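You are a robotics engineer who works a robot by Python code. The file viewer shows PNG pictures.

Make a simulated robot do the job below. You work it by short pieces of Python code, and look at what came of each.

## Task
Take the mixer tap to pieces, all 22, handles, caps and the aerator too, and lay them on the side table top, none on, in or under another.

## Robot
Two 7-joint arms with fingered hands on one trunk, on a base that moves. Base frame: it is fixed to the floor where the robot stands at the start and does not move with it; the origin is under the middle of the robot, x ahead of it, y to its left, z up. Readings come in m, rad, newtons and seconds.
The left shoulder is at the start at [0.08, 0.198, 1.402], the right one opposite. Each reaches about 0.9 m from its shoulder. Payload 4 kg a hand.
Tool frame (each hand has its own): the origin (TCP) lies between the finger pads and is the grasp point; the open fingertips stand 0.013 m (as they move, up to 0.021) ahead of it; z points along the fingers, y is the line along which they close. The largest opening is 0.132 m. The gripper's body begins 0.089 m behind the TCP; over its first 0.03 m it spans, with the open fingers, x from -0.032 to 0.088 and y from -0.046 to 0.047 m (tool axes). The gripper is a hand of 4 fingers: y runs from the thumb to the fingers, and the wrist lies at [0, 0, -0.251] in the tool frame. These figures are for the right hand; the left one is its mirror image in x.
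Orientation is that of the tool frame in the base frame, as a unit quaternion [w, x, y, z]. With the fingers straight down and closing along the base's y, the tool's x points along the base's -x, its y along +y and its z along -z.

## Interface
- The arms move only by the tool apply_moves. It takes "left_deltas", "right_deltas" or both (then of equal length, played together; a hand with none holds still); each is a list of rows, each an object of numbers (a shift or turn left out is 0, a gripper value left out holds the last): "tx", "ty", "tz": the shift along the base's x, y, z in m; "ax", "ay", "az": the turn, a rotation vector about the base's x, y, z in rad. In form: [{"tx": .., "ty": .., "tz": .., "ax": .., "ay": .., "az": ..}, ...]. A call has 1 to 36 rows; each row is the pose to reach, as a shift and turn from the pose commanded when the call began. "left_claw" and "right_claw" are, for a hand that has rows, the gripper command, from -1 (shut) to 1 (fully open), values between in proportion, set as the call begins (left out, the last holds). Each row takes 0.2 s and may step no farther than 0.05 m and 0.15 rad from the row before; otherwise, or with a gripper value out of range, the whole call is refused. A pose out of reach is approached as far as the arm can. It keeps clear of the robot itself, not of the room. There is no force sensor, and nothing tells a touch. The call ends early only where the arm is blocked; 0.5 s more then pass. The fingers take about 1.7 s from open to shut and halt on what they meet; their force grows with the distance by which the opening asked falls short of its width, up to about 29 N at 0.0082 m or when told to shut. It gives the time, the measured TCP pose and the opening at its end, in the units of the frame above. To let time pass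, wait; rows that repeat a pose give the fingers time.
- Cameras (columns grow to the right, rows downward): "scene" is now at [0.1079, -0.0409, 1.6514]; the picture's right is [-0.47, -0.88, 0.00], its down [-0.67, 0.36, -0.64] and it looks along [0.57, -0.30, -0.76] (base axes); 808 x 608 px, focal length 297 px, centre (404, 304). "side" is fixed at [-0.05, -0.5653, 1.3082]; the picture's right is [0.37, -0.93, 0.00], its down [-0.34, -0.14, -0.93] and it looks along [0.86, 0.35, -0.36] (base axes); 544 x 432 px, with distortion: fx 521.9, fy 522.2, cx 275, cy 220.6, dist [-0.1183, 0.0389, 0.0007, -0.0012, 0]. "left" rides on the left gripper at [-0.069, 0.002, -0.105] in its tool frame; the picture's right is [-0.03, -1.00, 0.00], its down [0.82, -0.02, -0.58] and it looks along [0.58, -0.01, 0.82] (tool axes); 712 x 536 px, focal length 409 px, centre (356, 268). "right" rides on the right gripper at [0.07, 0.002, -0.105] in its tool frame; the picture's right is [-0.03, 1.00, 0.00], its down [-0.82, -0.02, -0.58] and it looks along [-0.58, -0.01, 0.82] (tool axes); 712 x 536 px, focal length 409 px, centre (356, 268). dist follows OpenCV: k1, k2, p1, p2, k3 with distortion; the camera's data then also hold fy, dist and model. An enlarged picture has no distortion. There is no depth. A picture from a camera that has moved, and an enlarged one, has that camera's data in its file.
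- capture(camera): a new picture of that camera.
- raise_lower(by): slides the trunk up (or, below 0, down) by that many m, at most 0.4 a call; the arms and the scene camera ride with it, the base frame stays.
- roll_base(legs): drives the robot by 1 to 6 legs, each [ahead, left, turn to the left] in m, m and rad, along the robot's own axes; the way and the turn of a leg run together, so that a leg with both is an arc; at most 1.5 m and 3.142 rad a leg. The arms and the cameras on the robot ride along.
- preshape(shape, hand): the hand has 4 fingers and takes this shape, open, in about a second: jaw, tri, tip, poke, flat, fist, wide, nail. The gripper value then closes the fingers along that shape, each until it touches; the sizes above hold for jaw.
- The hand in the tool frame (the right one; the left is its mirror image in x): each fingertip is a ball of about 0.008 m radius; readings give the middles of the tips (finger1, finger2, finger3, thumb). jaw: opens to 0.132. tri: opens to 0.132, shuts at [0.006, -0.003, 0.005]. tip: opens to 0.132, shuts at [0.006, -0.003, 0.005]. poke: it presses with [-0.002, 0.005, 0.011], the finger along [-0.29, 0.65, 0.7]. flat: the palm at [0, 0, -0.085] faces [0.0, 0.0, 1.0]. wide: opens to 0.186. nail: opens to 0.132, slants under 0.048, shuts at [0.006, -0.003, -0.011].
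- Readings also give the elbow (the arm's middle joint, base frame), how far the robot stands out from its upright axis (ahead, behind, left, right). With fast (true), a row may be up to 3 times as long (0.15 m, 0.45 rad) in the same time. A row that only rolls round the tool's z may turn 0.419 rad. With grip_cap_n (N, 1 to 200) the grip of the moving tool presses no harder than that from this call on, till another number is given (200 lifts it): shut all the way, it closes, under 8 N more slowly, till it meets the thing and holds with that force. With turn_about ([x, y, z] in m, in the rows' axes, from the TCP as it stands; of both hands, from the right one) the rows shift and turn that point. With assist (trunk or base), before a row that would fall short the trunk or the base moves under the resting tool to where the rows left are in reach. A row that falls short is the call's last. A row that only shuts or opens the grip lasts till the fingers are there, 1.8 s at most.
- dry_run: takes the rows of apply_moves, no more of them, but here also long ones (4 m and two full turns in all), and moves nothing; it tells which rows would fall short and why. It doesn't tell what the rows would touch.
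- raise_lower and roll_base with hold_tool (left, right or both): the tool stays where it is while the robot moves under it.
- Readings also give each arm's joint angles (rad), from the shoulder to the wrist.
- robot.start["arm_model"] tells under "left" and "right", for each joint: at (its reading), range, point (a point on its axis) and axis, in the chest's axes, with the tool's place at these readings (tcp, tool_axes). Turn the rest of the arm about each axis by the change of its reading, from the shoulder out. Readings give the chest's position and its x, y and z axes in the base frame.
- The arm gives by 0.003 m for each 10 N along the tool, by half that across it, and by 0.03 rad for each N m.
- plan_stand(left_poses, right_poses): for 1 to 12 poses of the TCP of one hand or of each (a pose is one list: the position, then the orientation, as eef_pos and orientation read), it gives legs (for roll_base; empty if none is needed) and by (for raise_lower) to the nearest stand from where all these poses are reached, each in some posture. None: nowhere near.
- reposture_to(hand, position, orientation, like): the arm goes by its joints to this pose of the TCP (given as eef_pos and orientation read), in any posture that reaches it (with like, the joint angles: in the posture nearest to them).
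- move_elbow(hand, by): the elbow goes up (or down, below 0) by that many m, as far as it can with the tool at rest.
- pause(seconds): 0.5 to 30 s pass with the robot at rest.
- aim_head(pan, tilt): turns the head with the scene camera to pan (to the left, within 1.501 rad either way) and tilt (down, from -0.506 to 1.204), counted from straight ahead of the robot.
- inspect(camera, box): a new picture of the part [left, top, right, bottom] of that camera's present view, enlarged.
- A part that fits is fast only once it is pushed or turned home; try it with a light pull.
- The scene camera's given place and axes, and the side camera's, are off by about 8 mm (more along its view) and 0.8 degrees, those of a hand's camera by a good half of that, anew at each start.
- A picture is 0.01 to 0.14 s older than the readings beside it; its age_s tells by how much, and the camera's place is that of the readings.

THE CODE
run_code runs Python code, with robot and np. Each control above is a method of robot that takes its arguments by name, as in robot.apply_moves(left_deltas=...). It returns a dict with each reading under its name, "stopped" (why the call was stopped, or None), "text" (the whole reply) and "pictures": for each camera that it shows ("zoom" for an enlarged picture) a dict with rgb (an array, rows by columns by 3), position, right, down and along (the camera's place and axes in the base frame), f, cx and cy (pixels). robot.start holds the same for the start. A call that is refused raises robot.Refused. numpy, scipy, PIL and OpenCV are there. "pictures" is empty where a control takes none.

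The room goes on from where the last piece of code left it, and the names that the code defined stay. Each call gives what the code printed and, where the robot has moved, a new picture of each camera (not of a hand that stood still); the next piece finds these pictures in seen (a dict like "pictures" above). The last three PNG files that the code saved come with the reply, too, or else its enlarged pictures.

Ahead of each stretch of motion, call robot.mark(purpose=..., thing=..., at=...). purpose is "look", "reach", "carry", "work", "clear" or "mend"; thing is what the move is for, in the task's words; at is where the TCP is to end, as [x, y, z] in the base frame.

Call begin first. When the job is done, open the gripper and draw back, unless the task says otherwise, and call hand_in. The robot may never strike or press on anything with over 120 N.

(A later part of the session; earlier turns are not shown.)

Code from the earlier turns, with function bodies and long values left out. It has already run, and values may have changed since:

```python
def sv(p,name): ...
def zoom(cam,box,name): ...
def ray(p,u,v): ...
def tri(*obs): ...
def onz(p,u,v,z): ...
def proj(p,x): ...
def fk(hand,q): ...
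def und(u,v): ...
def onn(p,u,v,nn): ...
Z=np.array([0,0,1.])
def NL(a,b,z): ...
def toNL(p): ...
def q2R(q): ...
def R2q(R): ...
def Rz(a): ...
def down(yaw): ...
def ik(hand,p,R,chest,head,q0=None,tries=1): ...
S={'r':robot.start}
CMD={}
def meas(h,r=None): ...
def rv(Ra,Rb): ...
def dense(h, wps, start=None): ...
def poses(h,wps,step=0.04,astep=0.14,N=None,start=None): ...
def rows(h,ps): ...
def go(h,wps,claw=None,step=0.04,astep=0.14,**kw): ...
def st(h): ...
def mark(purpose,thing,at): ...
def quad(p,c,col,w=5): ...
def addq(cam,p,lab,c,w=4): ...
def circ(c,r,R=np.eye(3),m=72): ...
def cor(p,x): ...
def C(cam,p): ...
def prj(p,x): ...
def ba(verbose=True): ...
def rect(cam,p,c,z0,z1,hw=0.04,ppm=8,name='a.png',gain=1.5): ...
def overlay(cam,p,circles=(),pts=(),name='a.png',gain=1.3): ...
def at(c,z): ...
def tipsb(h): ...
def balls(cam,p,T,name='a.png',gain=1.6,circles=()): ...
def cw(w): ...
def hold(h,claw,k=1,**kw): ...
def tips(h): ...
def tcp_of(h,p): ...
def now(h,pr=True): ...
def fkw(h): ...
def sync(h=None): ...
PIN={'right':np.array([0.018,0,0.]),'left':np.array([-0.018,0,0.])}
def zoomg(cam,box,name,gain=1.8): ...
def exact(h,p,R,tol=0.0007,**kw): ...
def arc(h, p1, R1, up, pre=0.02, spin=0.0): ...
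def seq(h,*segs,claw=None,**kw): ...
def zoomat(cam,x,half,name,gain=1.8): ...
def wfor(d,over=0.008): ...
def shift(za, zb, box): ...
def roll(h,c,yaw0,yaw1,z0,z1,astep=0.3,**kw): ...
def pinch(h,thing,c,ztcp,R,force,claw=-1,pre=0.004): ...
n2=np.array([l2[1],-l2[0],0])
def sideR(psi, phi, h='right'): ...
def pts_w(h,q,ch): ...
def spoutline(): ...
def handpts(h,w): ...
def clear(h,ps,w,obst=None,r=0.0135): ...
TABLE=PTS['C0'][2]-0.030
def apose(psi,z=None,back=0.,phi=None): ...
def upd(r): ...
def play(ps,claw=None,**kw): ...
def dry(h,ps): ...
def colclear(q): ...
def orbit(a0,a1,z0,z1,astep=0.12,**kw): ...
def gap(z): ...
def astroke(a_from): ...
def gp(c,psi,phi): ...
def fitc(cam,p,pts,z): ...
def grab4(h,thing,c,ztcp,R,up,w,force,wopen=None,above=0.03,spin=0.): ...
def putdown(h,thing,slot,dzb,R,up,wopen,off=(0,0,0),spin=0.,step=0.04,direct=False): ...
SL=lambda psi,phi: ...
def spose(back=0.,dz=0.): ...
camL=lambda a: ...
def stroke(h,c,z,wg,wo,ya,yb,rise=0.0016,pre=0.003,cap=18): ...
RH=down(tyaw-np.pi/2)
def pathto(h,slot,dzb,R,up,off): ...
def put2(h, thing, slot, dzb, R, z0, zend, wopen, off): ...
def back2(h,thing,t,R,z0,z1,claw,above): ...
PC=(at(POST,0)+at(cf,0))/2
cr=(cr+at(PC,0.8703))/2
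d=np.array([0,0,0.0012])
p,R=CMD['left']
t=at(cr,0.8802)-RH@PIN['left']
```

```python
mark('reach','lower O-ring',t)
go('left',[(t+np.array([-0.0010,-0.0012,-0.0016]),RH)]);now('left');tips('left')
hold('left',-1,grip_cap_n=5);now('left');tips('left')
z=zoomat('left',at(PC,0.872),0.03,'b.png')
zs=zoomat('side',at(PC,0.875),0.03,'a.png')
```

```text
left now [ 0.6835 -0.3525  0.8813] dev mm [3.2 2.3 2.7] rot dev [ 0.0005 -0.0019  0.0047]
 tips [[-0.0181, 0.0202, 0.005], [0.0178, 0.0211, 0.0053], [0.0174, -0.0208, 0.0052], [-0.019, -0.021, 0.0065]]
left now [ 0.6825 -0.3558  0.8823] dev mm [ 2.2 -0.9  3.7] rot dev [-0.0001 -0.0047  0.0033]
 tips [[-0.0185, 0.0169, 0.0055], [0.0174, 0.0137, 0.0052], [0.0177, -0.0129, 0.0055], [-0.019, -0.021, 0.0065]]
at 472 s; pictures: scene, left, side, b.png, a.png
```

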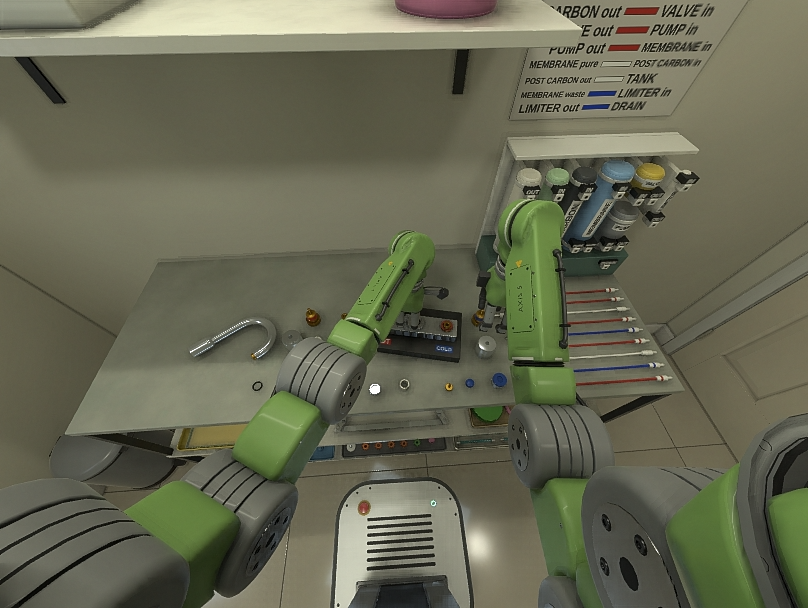

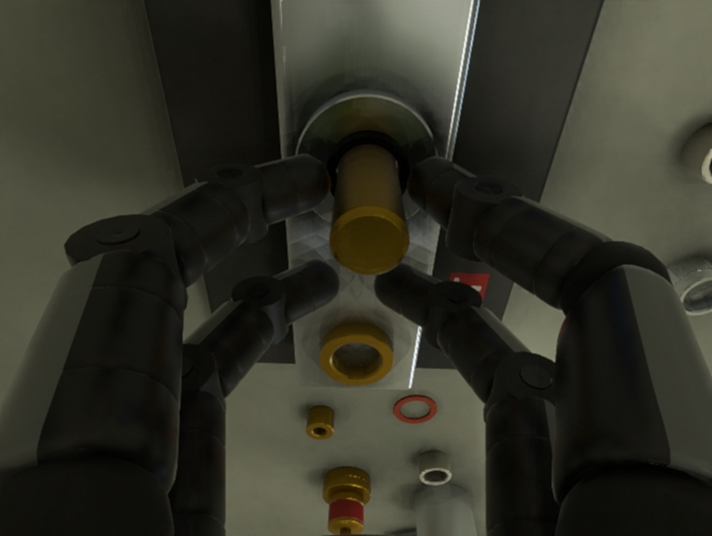

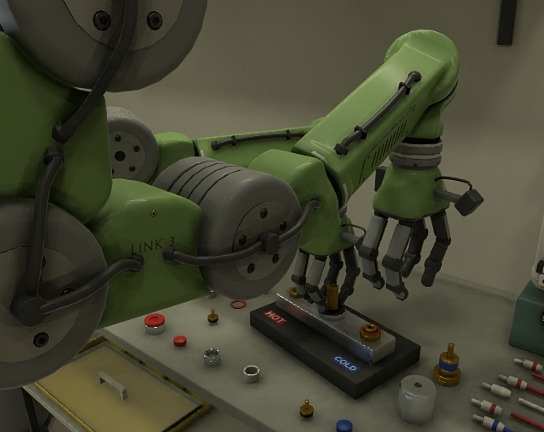

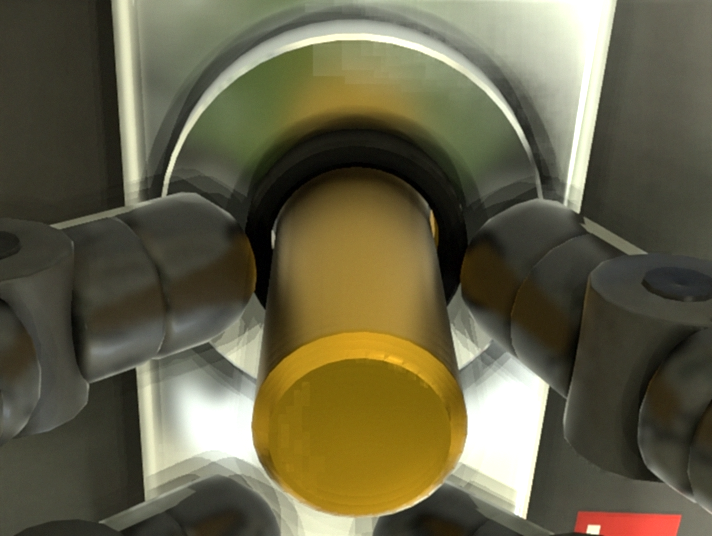

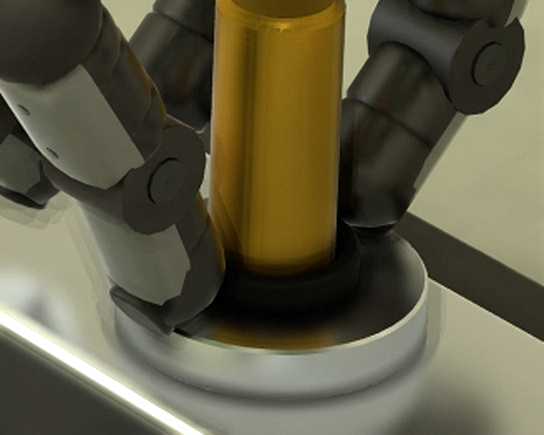

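```python
mark('work','lower O-ring',at(t,0.935))
play({'left':[(at(t,z_),RH) for z_ in (0.880,0.8815,0.883,0.885,0.888,0.892)]})
now('left');tips('left')
z=zoomat('left',at(PC,0.88),0.03,'b.png')
zs=zoomat('side',at(PC,0.878),0.03,'a.png')
```

```text
left now [ 0.6837 -0.3528  0.8893] dev mm [ 2.4  0.8 -2.7] rot dev [0.0076 0.0007 0.0048]
 tips [[-0.0184, 0.0131, 0.0049], [0.0179, 0.0074, 0.0045], [0.0185, -0.0043, 0.0052], [-0.0193, -0.0159, 0.0039]]
at 474 s; pictures: scene, left, side, b.png, a.png
```

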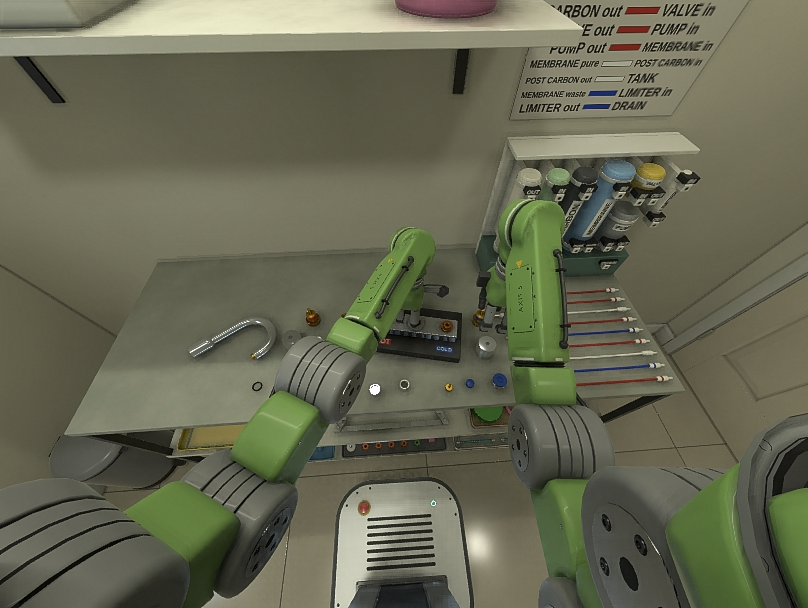

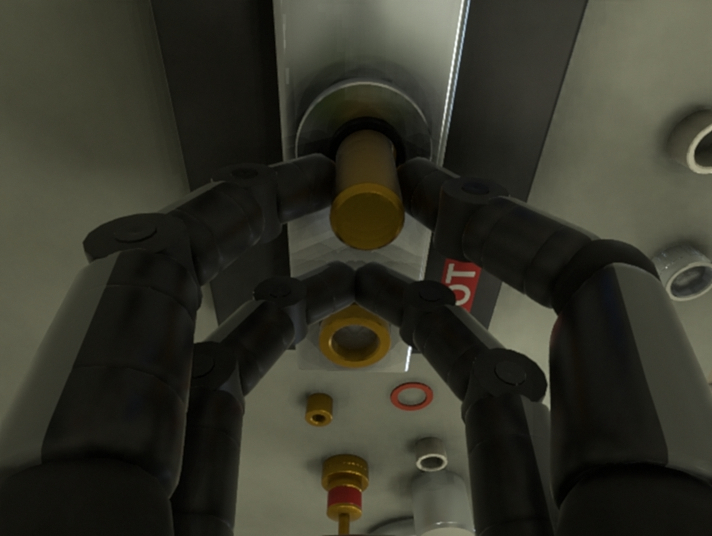

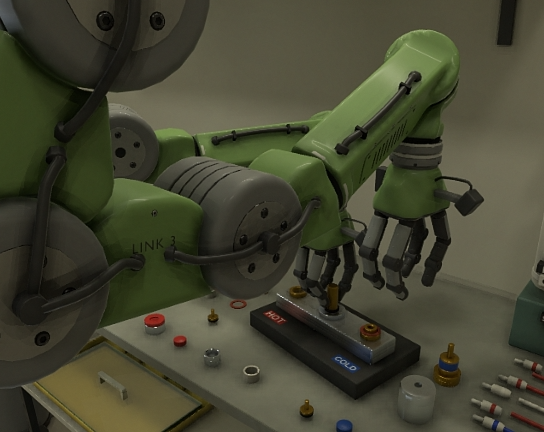

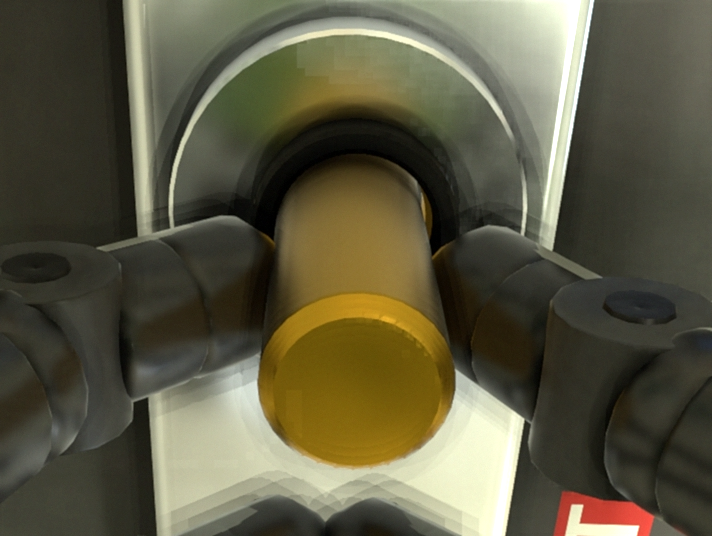

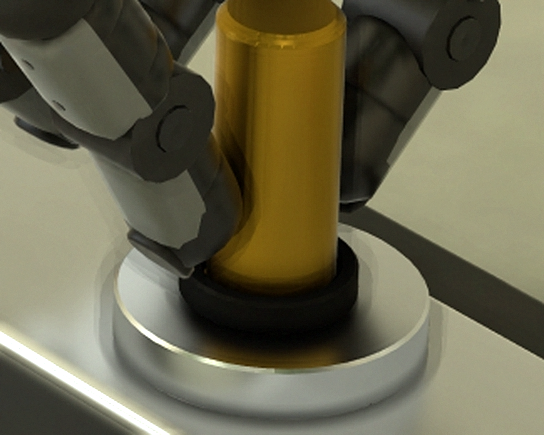

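```python
mark('mend','lower O-ring',at(t,0.89))
r=robot.preshape(shape='nail',hand='left');S['r']=r
print(r['left_fingertips'],r['left_gripper_width'])
sync('left')
hold('left',cw(0.036));now('left');tips('left');print(S['r']['left_gripper_width'])
z=zoomat('left',at(PC,0.88),0.05,'b.png')
zs=zoomat('side',at(PC,0.89),0.05,'a.png')
```

```text
[[-0.0181, 0.0715, 0.0061], [0.0177, 0.0716, 0.0062], [0.0171, -0.0711, 0.0063], [-0.0191, -0.0709, 0.0067]] 0.122
left now [ 0.6819 -0.3518  0.8923] dev mm [0. 0. 0.] rot dev [-0.     -0.0002  0.0001]
 tips [[-0.0184, 0.0264, -0.0112], [0.0182, 0.0264, -0.0111], [0.0176, -0.0259, -0.0112], [-0.0187, -0.0254, -0.0103]]
0.0364
at 477 s; pictures: scene, left, side, b.png, a.png
```

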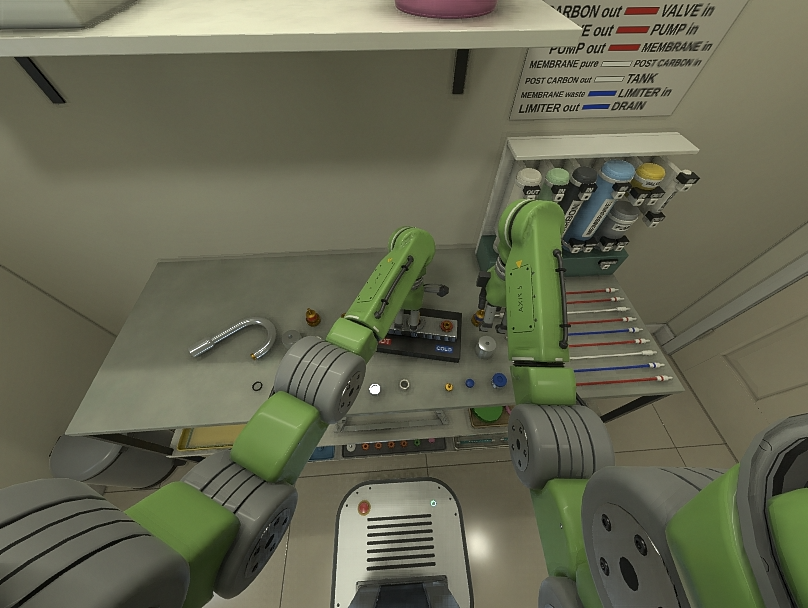

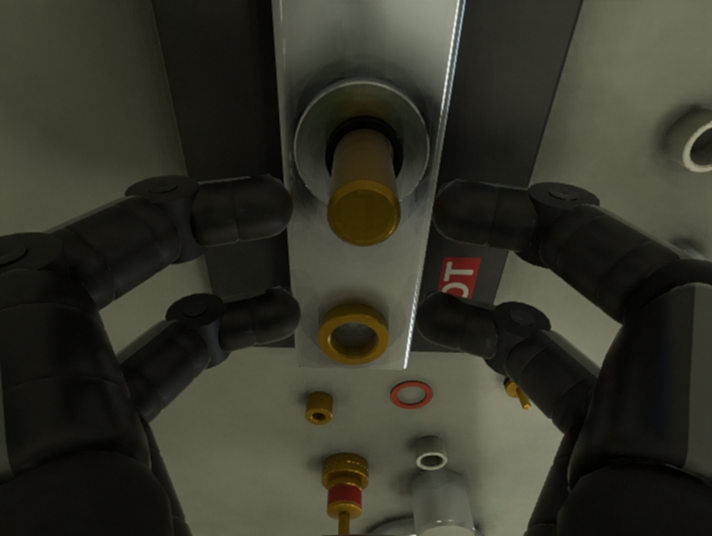

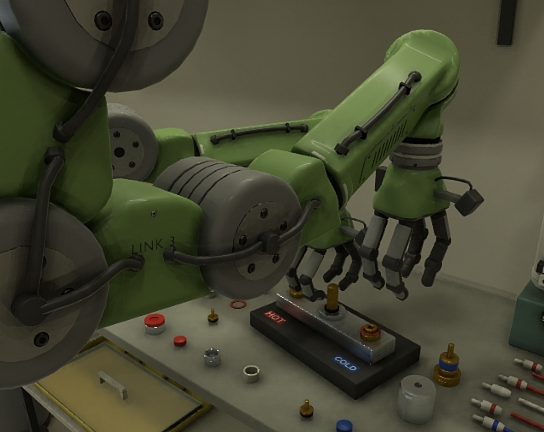

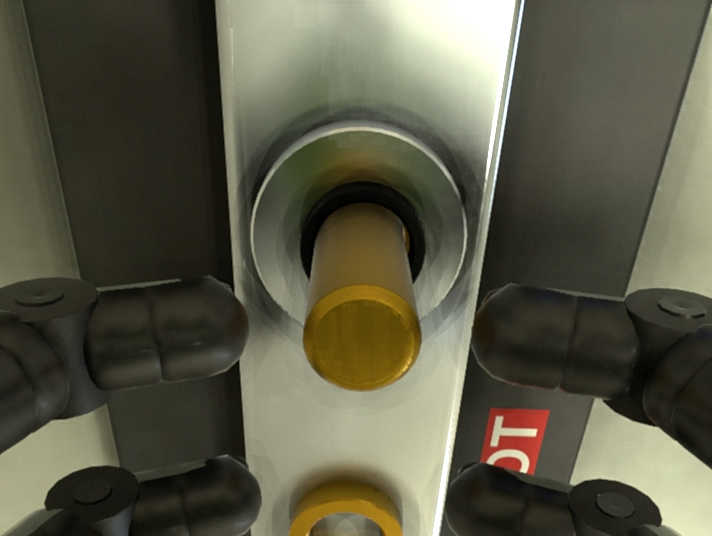

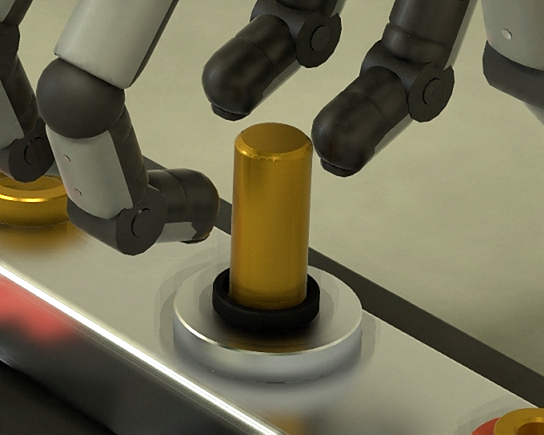

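```python
p,R=now('left')
T=np.array(S['r']['left_fingertips']);W=p+T@R.T;print(W)
zs=zoomat('side',W[0],0.02,'a.png',2.5)
q=C('side',zs);print(prj(q,W[0]),prj(q,W[0]-Z*0.008),prj(q,W[0]-n2*0.008),prj(q,W[0]-n2*0.008-Z*0.008))
zs2=zoomat('side',W[3],0.02,'c.png',2.5)
q=C('side',zs2);print(prj(q,W[3]),prj(q,W[3]-Z*0.008),prj(q,W[3]+n2*0.008),prj(q,W[3]+n2*0.008-Z*0.008))
```

```text
left now [ 0.6819 -0.3518  0.8923] dev mm [0. 0. 0.] rot dev [-0.     -0.0002  0.0001]
[[ 0.69590099 -0.38081163  0.90327346]
 [ 0.71377861 -0.34887512  0.90341433]
 [ 0.66784912 -0.32385335  0.90364304]
 [ 0.65055532 -0.35576533  0.90250289]]
[267.16458475 218.99327383] [264.20868752 283.53562857] [215.69416108 240.83592446] [212.89430463 305.657414  ]
[271.63148322 216.23602532] [269.74153539 282.60587746] [326.31194734 192.9773884 ] [324.24506307 259.05571724]
at 477 s; pictures: a.png, c.png
```

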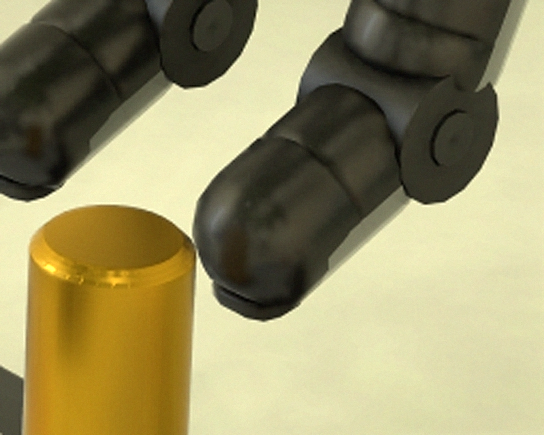

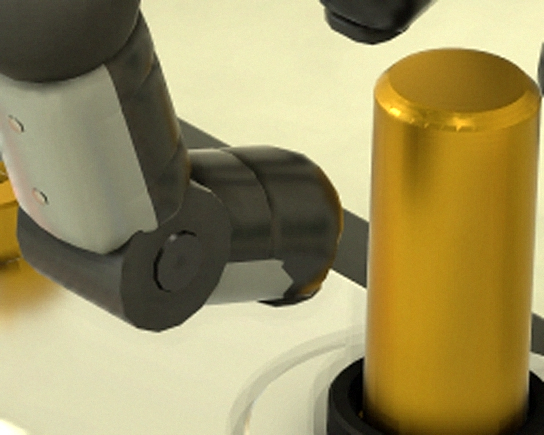

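```python
t=at(PC,0.8632)-RH@PIN['left']
mark('reach','lower O-ring',t)
sync('left')
go('left',[(t+Z*0.005,RH)],claw=cw(0.031),step=0.009);now('left')
sync('left');go('left',[(t,RH)],step=0.003);now('left');tips('left')
zs=zoomat('side',at(PC,0.875),0.03,'c.png')
hold('left',-1,grip_cap_n=6);now('left');tips('left')
z=zoomat('left',at(PC,0.872),0.03,'b.png')
zs=zoomat('side',at(PC,0.875),0.03,'a.png')
```

```text
left now [ 0.6813 -0.3556  0.8683] dev mm [-0.1 -1.6  0.1] rot dev [-0.0033 -0.0024 -0.0062]
left now [ 0.6818 -0.3538  0.8651] dev mm [0.3 0.2 1.9] rot dev [-0.0011  0.0048  0.0023]
 tips [[-0.0177, 0.0227, -0.0109], [0.019, 0.0231, -0.011], [0.0182, -0.0228, -0.0108], [-0.019, -0.0231, -0.0105]]
left now [ 0.6818 -0.3539  0.8652] dev mm [0.4 0.1 2. ] rot dev [-0.0028  0.0043  0.0025]
 tips [[-0.0179, 0.0176, -0.0111], [0.0179, 0.0157, -0.0115], [0.0177, -0.0155, -0.0107], [-0.0192, -0.0203, -0.0109]]
at 480 s; pictures: scene, left, side, c.png, b.png, a.png
```

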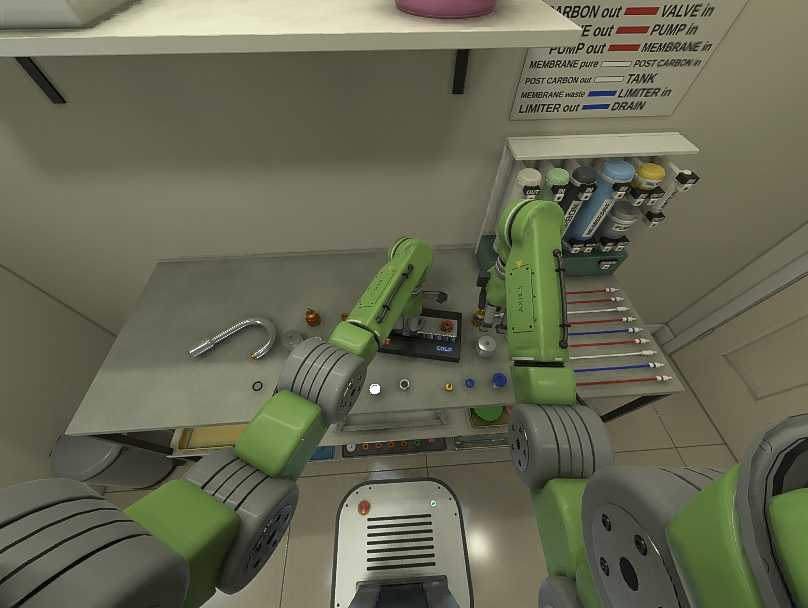

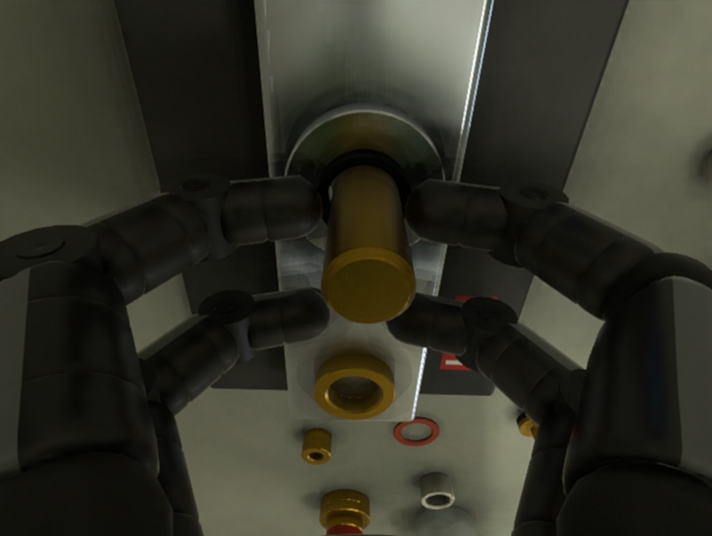

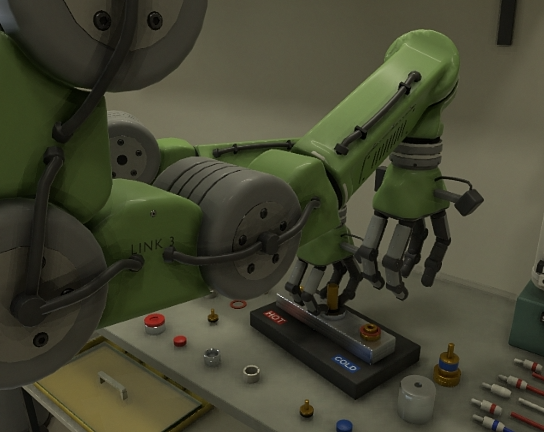

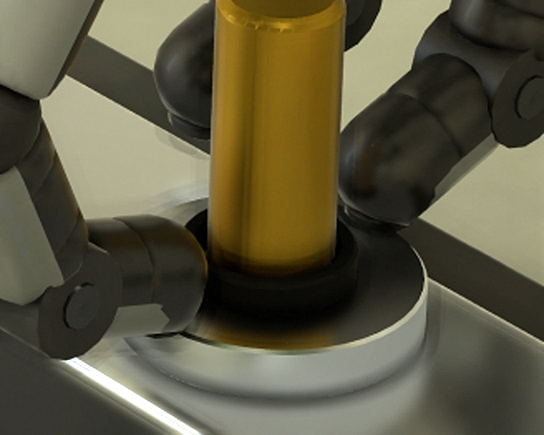

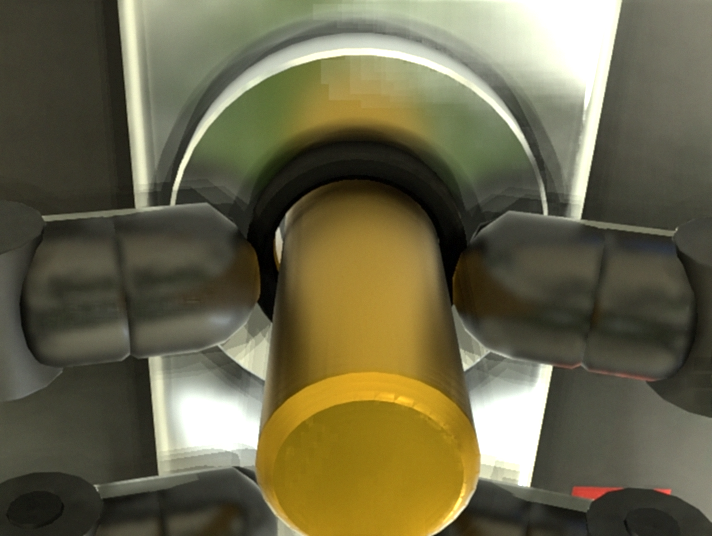

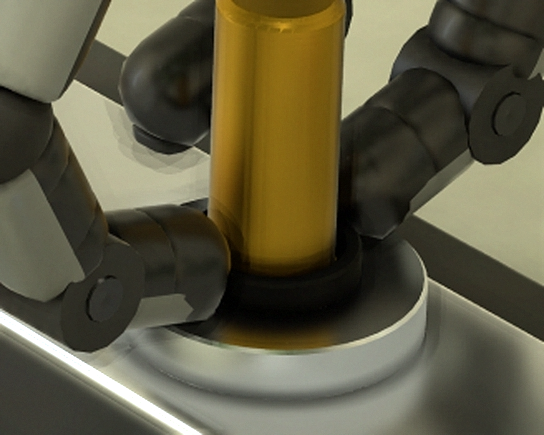

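```python
mark('work','lower O-ring',at(t,0.925))
play({'left':[(at(t,z_),RH) for z_ in (0.8635,0.8645,0.866,0.869,0.875)]})
now('left');tips('left')
z=zoomat('left',at(PC,0.88),0.03,'b.png')
zs=zoomat('side',at(PC,0.878),0.03,'a.png')
```

```text
left now [ 0.6814 -0.3535  0.8746] dev mm [-0.1  0.5 -0.4] rot dev [0.0015 0.007  0.0034]
 tips [[-0.0176, 0.0178, -0.011], [0.019, 0.006, -0.011], [0.0178, -0.0057, -0.0108], [-0.0192, -0.017, -0.0111]]
at 481 s; pictures: scene, left, side, b.png, a.png
```

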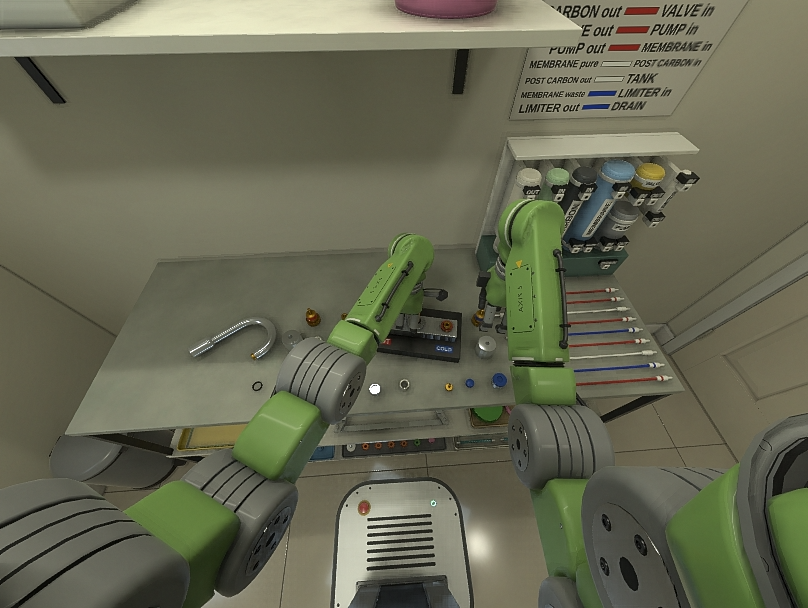

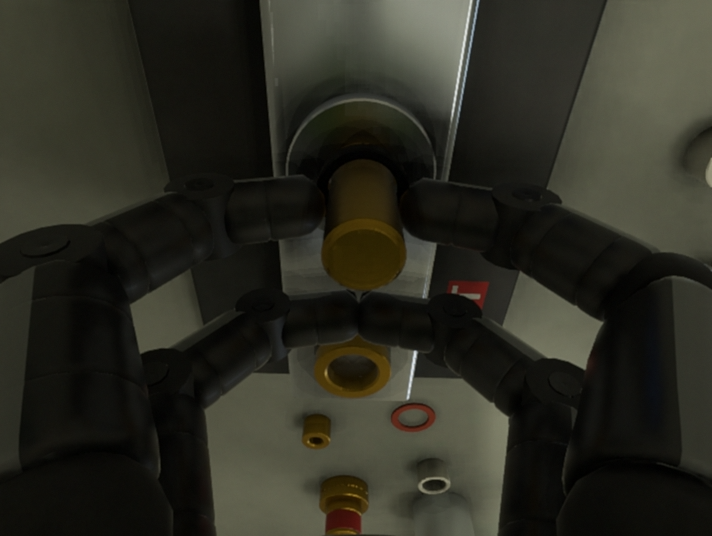

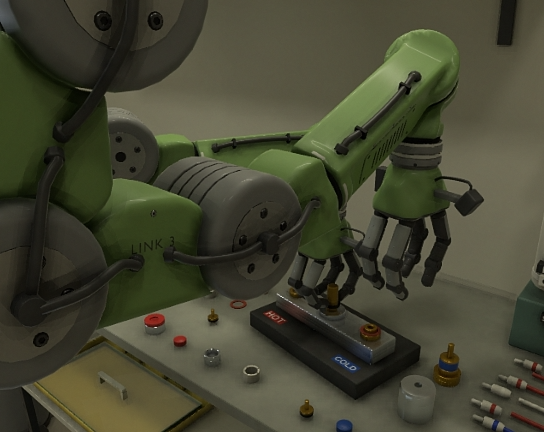

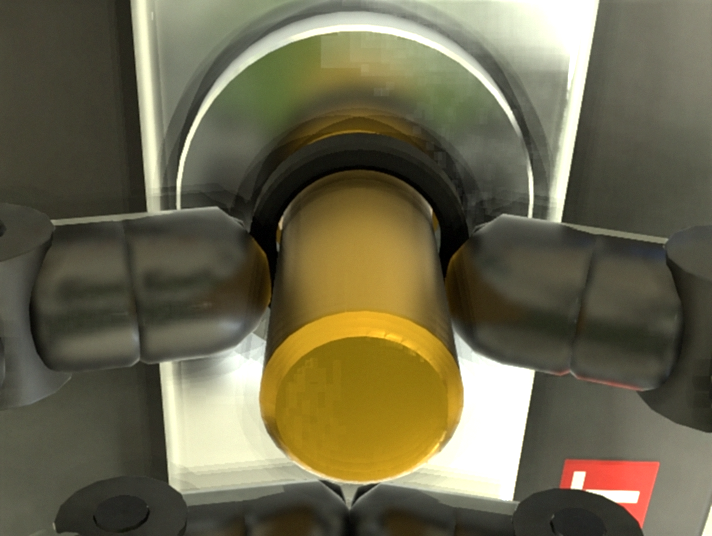

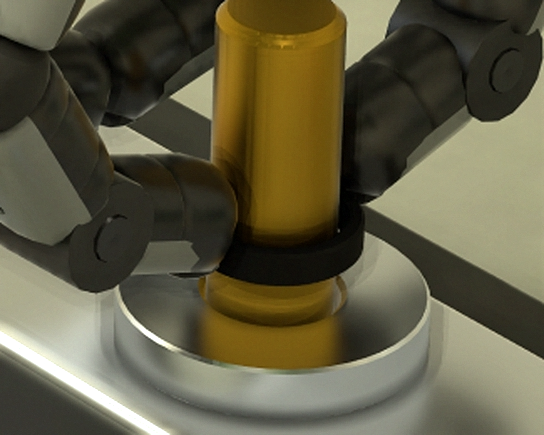

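```python
play({'left':[(at(t,z_),RH) for z_ in (0.882,0.890,0.898,0.906,0.914,0.923)]})
now('left');tips('left')
z=zoomat('left',at(PC,0.92),0.035,'b.png')
zs=zoomat('side',at(PC,0.895),0.05,'a.png')
for s in [(0.88,0.04),(0.875,0.05),(0.59,-0.16)]:
    tgt,ps=pathto('left',NL(*s,TABLE),0.001,RH,0.923,PIN['left'])
    r=robot.dry_run(left_deltas=rows('left',ps));print(s,len(ps),r['text'].split('\n')[0][:420])
```

```text
left now [ 0.6815 -0.3531  0.9223] dev mm [ 0.1  0.9 -0.7] rot dev [0.0009 0.0058 0.003 ]
 tips [[-0.0176, 0.0178, -0.011], [0.019, 0.006, -0.011], [0.018, -0.0067, -0.0108], [-0.0183, -0.0173, -0.0101]]
(0.88, 0.04) 9 left hand would fall short: row 9 (row 9: the arm is stretched; short by 0.037 m and 0.0 rad; the last pose is in reach with the trunk moved by -0.05 m; with assist the robot looks for a place from which the rows are in reach)
(0.875, 0.05) 9 left hand would fall short: row 9 (row 9: the arm is stretched; short by 0.023 m and 0.0 rad; the last pose is in reach with the trunk moved by -0.05 m; with assist the robot looks for a place from which the rows are in reach)
(0.59, -0.16) 7 every row is in reach
at 483 s; pictures: scene, left, side, b.png, a.png
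```

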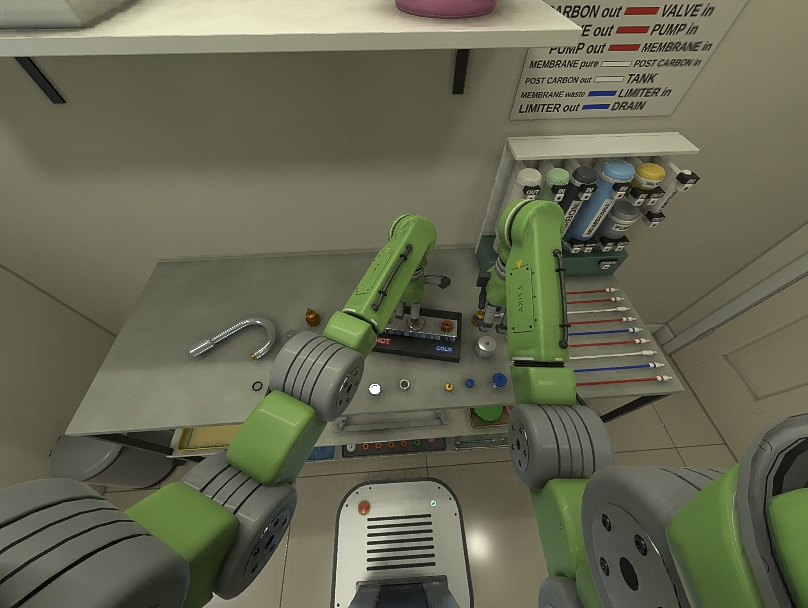

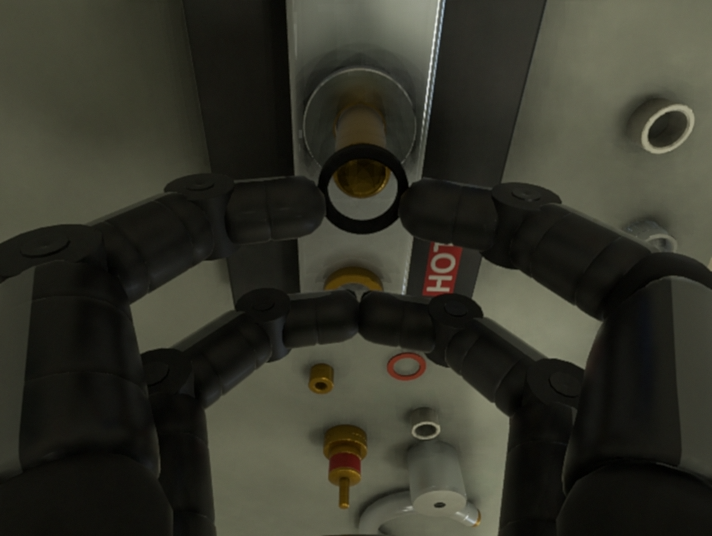

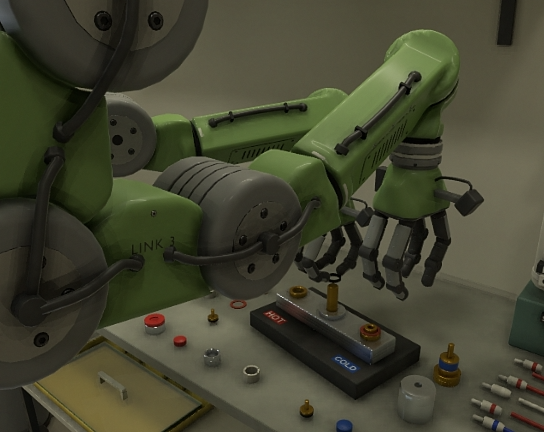

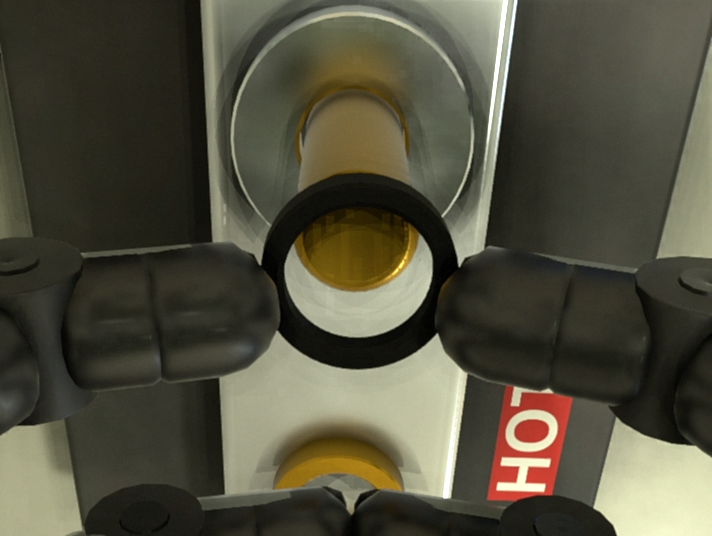

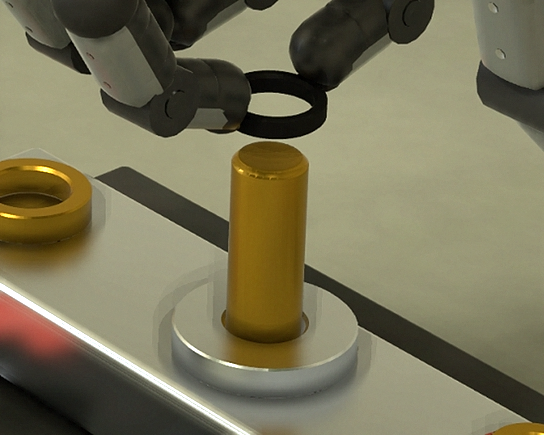

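```python
putdown('left','lower O-ring',NL(0.583,-0.168,TABLE),0.0015,RH,0.925,0.036,off=PIN['left'],step=0.028)
zoomat('left',NL(0.583,-0.168,TABLE+0.003),0.045,'b.png')
zs=zoomat('side',at(PC,0.875),0.04,'a.png')
```

```text
left now [ 0.5092 -0.3253  0.802 ] dev mm [-1.7 -0.2 -1.2] rot dev [-0.0004 -0.0018  0.0023]
 tips [[-0.017, 0.0179, -0.0097], [0.019, 0.006, -0.011], [0.018, -0.0067, -0.0108], [-0.0195, -0.0172, -0.0115]]
at 488 s; pictures: scene, left, side, b.png, a.png
```

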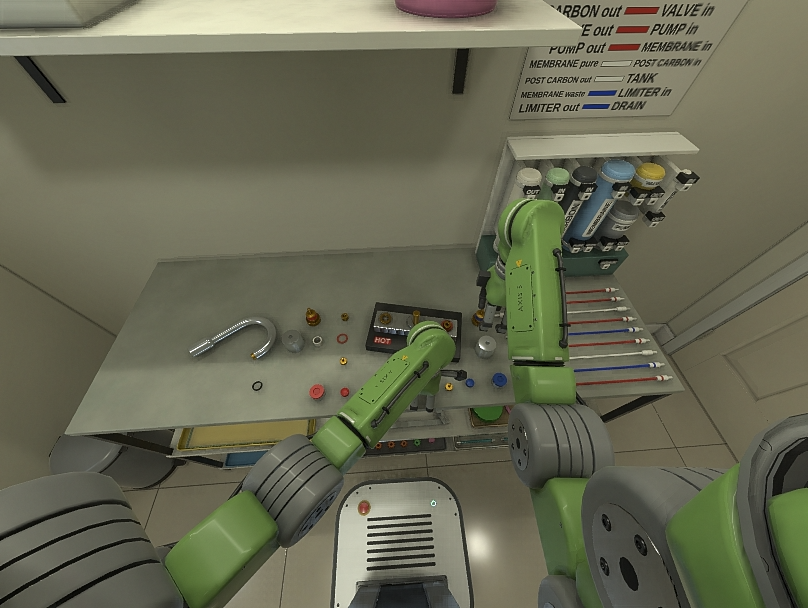

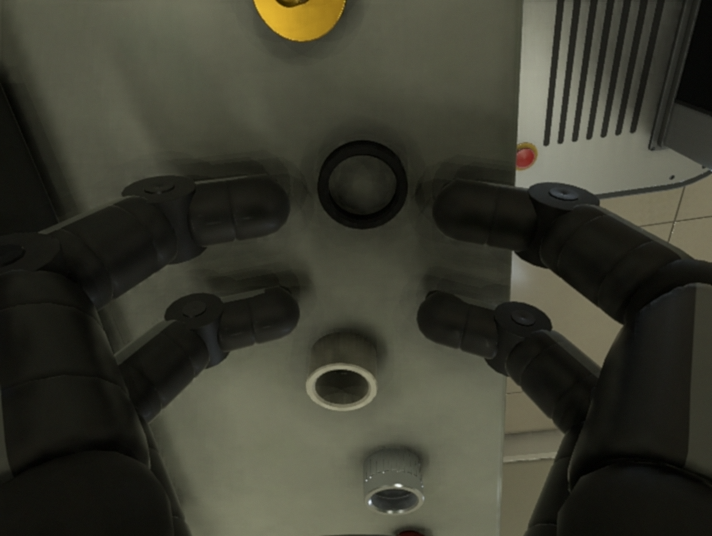

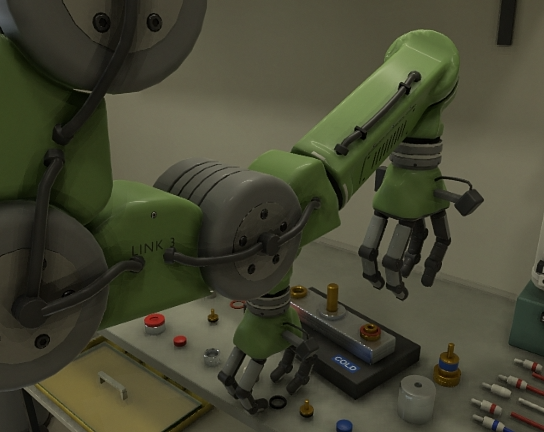

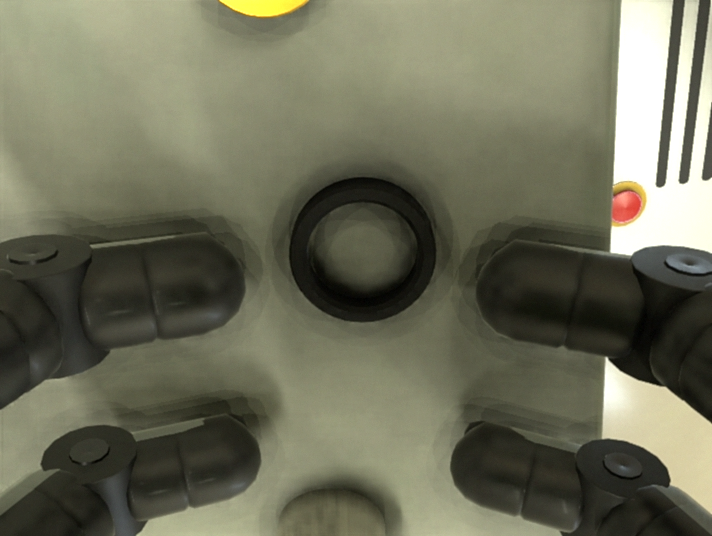

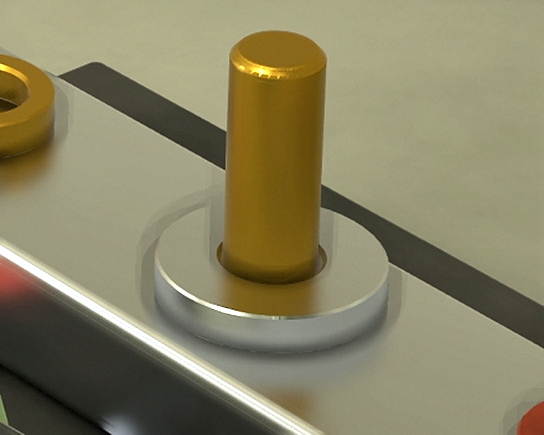

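```python
zoomat('left',NL(0.59,-0.025,TABLE+0.01),0.022,'a.png',2.2)
zoomat('side',NL(0.59,-0.025,TABLE+0.01),0.022,'b.png',1.8)
zoomg('scene',[180,305,290,375],'c.png',1.3)
```

```text
at 488 s; pictures: a.png, b.png, c.png
```

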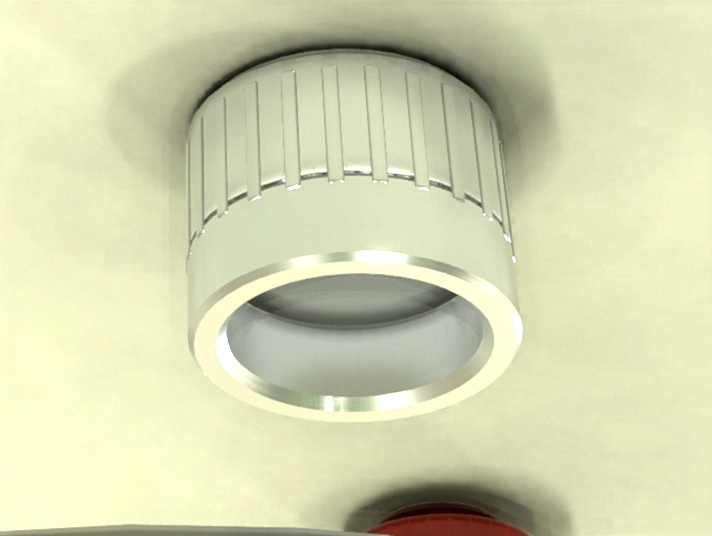

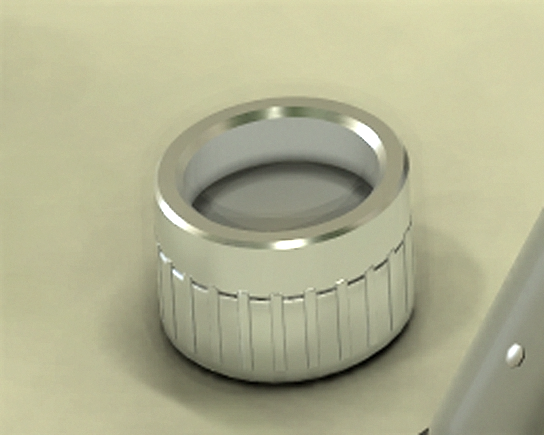

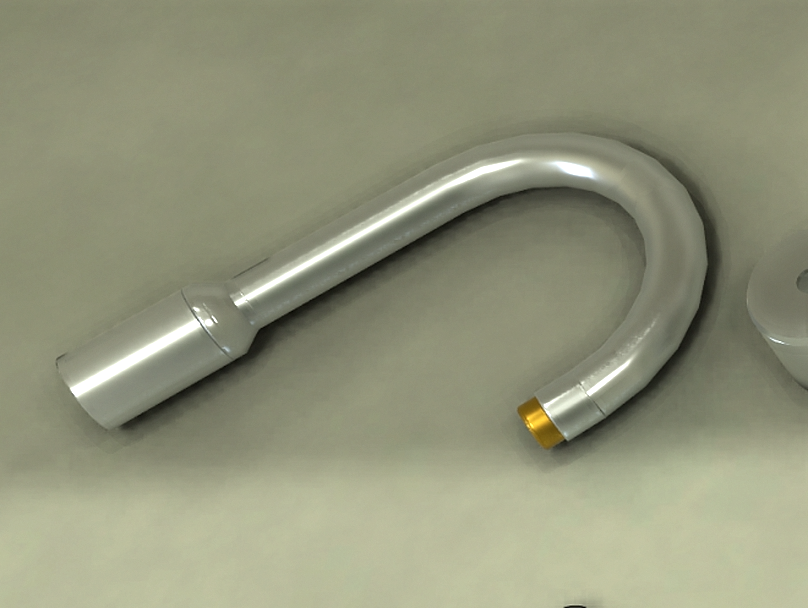

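```python
sync('left')
t=at(PC,0.8585)
mark('reach','spout flange',t)
w=arc('left',t+Z*0.03,RH,0.935)
seq('left',(w,0.032),([(t+Z*0.012,RH)],0.012),claw=cw(0.043));now('left');tips('left')
z=zoomat('left',at(PC,0.866),0.04,'b.png')
zs=zoomat('side',at(PC,0.875),0.04,'a.png')
```

```text
left now [ 0.6731 -0.3701  0.8714] dev mm [ 0.5 -0.4  0.9] rot dev [0.     0.     0.0017]
 tips [[-0.0178, 0.0294, -0.0113], [0.0184, 0.0306, -0.0098], [0.0177, -0.0291, -0.0096], [-0.0188, -0.0286, -0.01]]
at 491 s; pictures: scene, left, side, b.png, a.png
```

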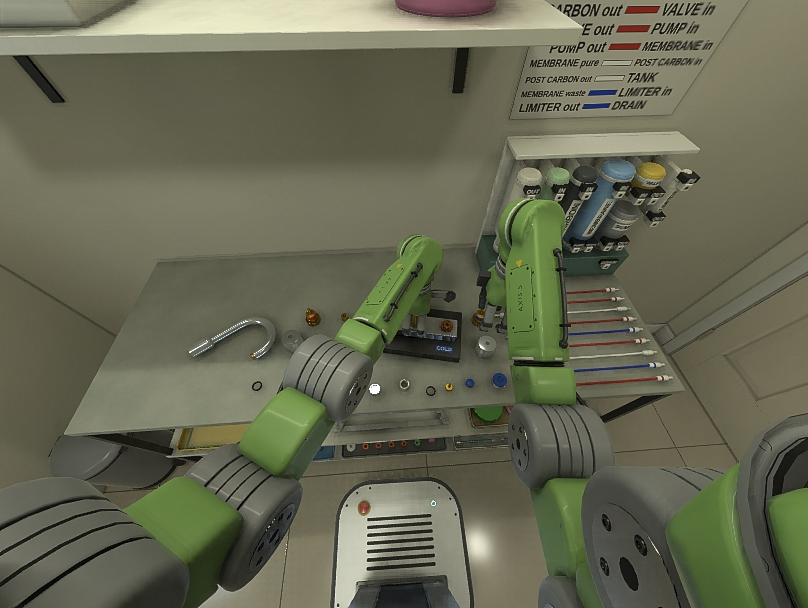

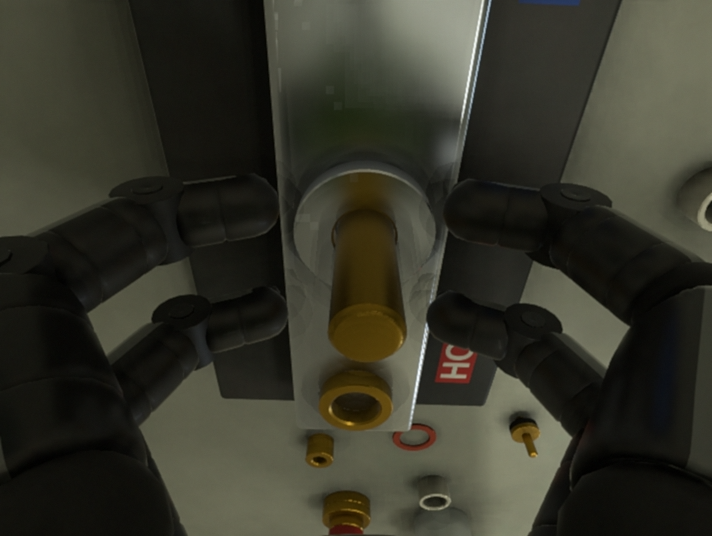

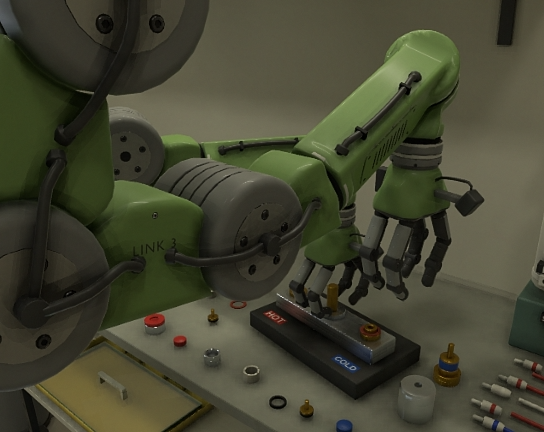

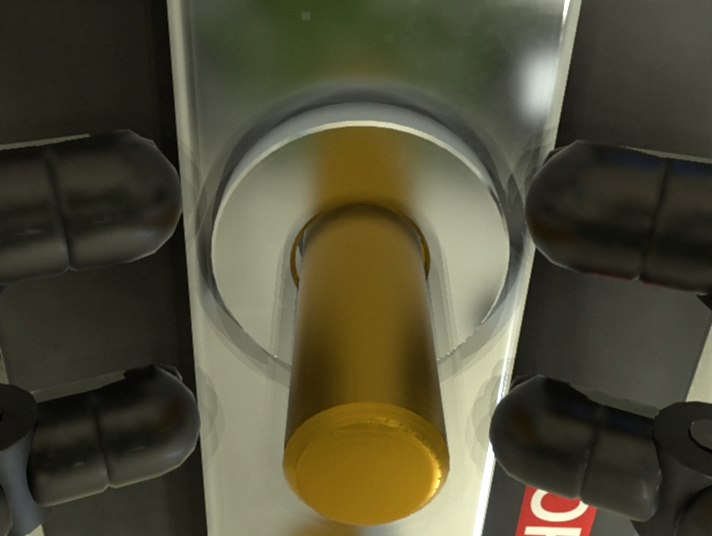

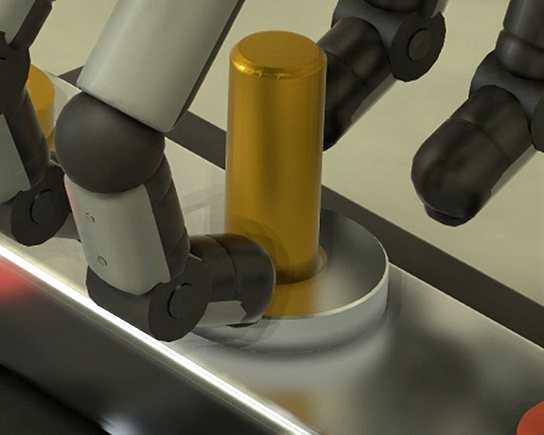

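```python
cfl,r=fitc('left',z,[(211,252),(510,252),(361,122),(250,338),(470,338)],0.8656);print(cfl,r,cfl-at(PC,0.8656))
t=at(cfl,0.8583)
sync('left');go('left',[(t,RH)],claw=cw(0.039),step=0.006);now('left');tips('left')
hold('left',cw(0.018),k=2,grip_cap_n=8);now('left');tips('left')
mark('work','spout flange',at(t,0.925))
play({'left':[(at(t,z_),RH) for z_ in (0.8595,0.862,0.867,0.874)]})
now('left');tips('left')
z=zoomat('left',at(PC,0.875),0.04,'b.png')
zs=zoomat('side',at(PC,0.875),0.04,'a.png')
```

```text
[ 0.67160433 -0.36991027  0.8656    ] 0.022118250895391565 [-0.00098812 -0.00023753  0.        ]
left now [ 0.6718 -0.3689  0.8577] dev mm [ 0.2  1.  -0.6] rot dev [-0.0009 -0.001  -0.0054]
 tips [[-0.0176, 0.0291, -0.0115], [0.0176, 0.0282, -0.0113], [0.0175, -0.0269, -0.011], [-0.0189, -0.0272, -0.0094]]
left now [ 0.6719 -0.3689  0.8575] dev mm [ 0.3  1.  -0.8] rot dev [-0.0016 -0.0004 -0.005 ]
 tips [[-0.0175, 0.0216, -0.0121], [0.018, 0.0195, -0.0124], [0.0173, -0.0213, -0.0129], [-0.0194, -0.0218, -0.0122]]
left now [ 0.6713 -0.3686  0.8729] dev mm [-0.3  1.3 -1.1] rot dev [-0.0005 -0.0017 -0.0055]
 tips [[-0.0181, 0.0211, -0.0123], [0.018, 0.0195, -0.0124], [0.0173, -0.0213, -0.0129], [-0.0187, -0.0225, -0.011]]
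at 494 s; pictures: scene, left, side, b.png, a.png
```

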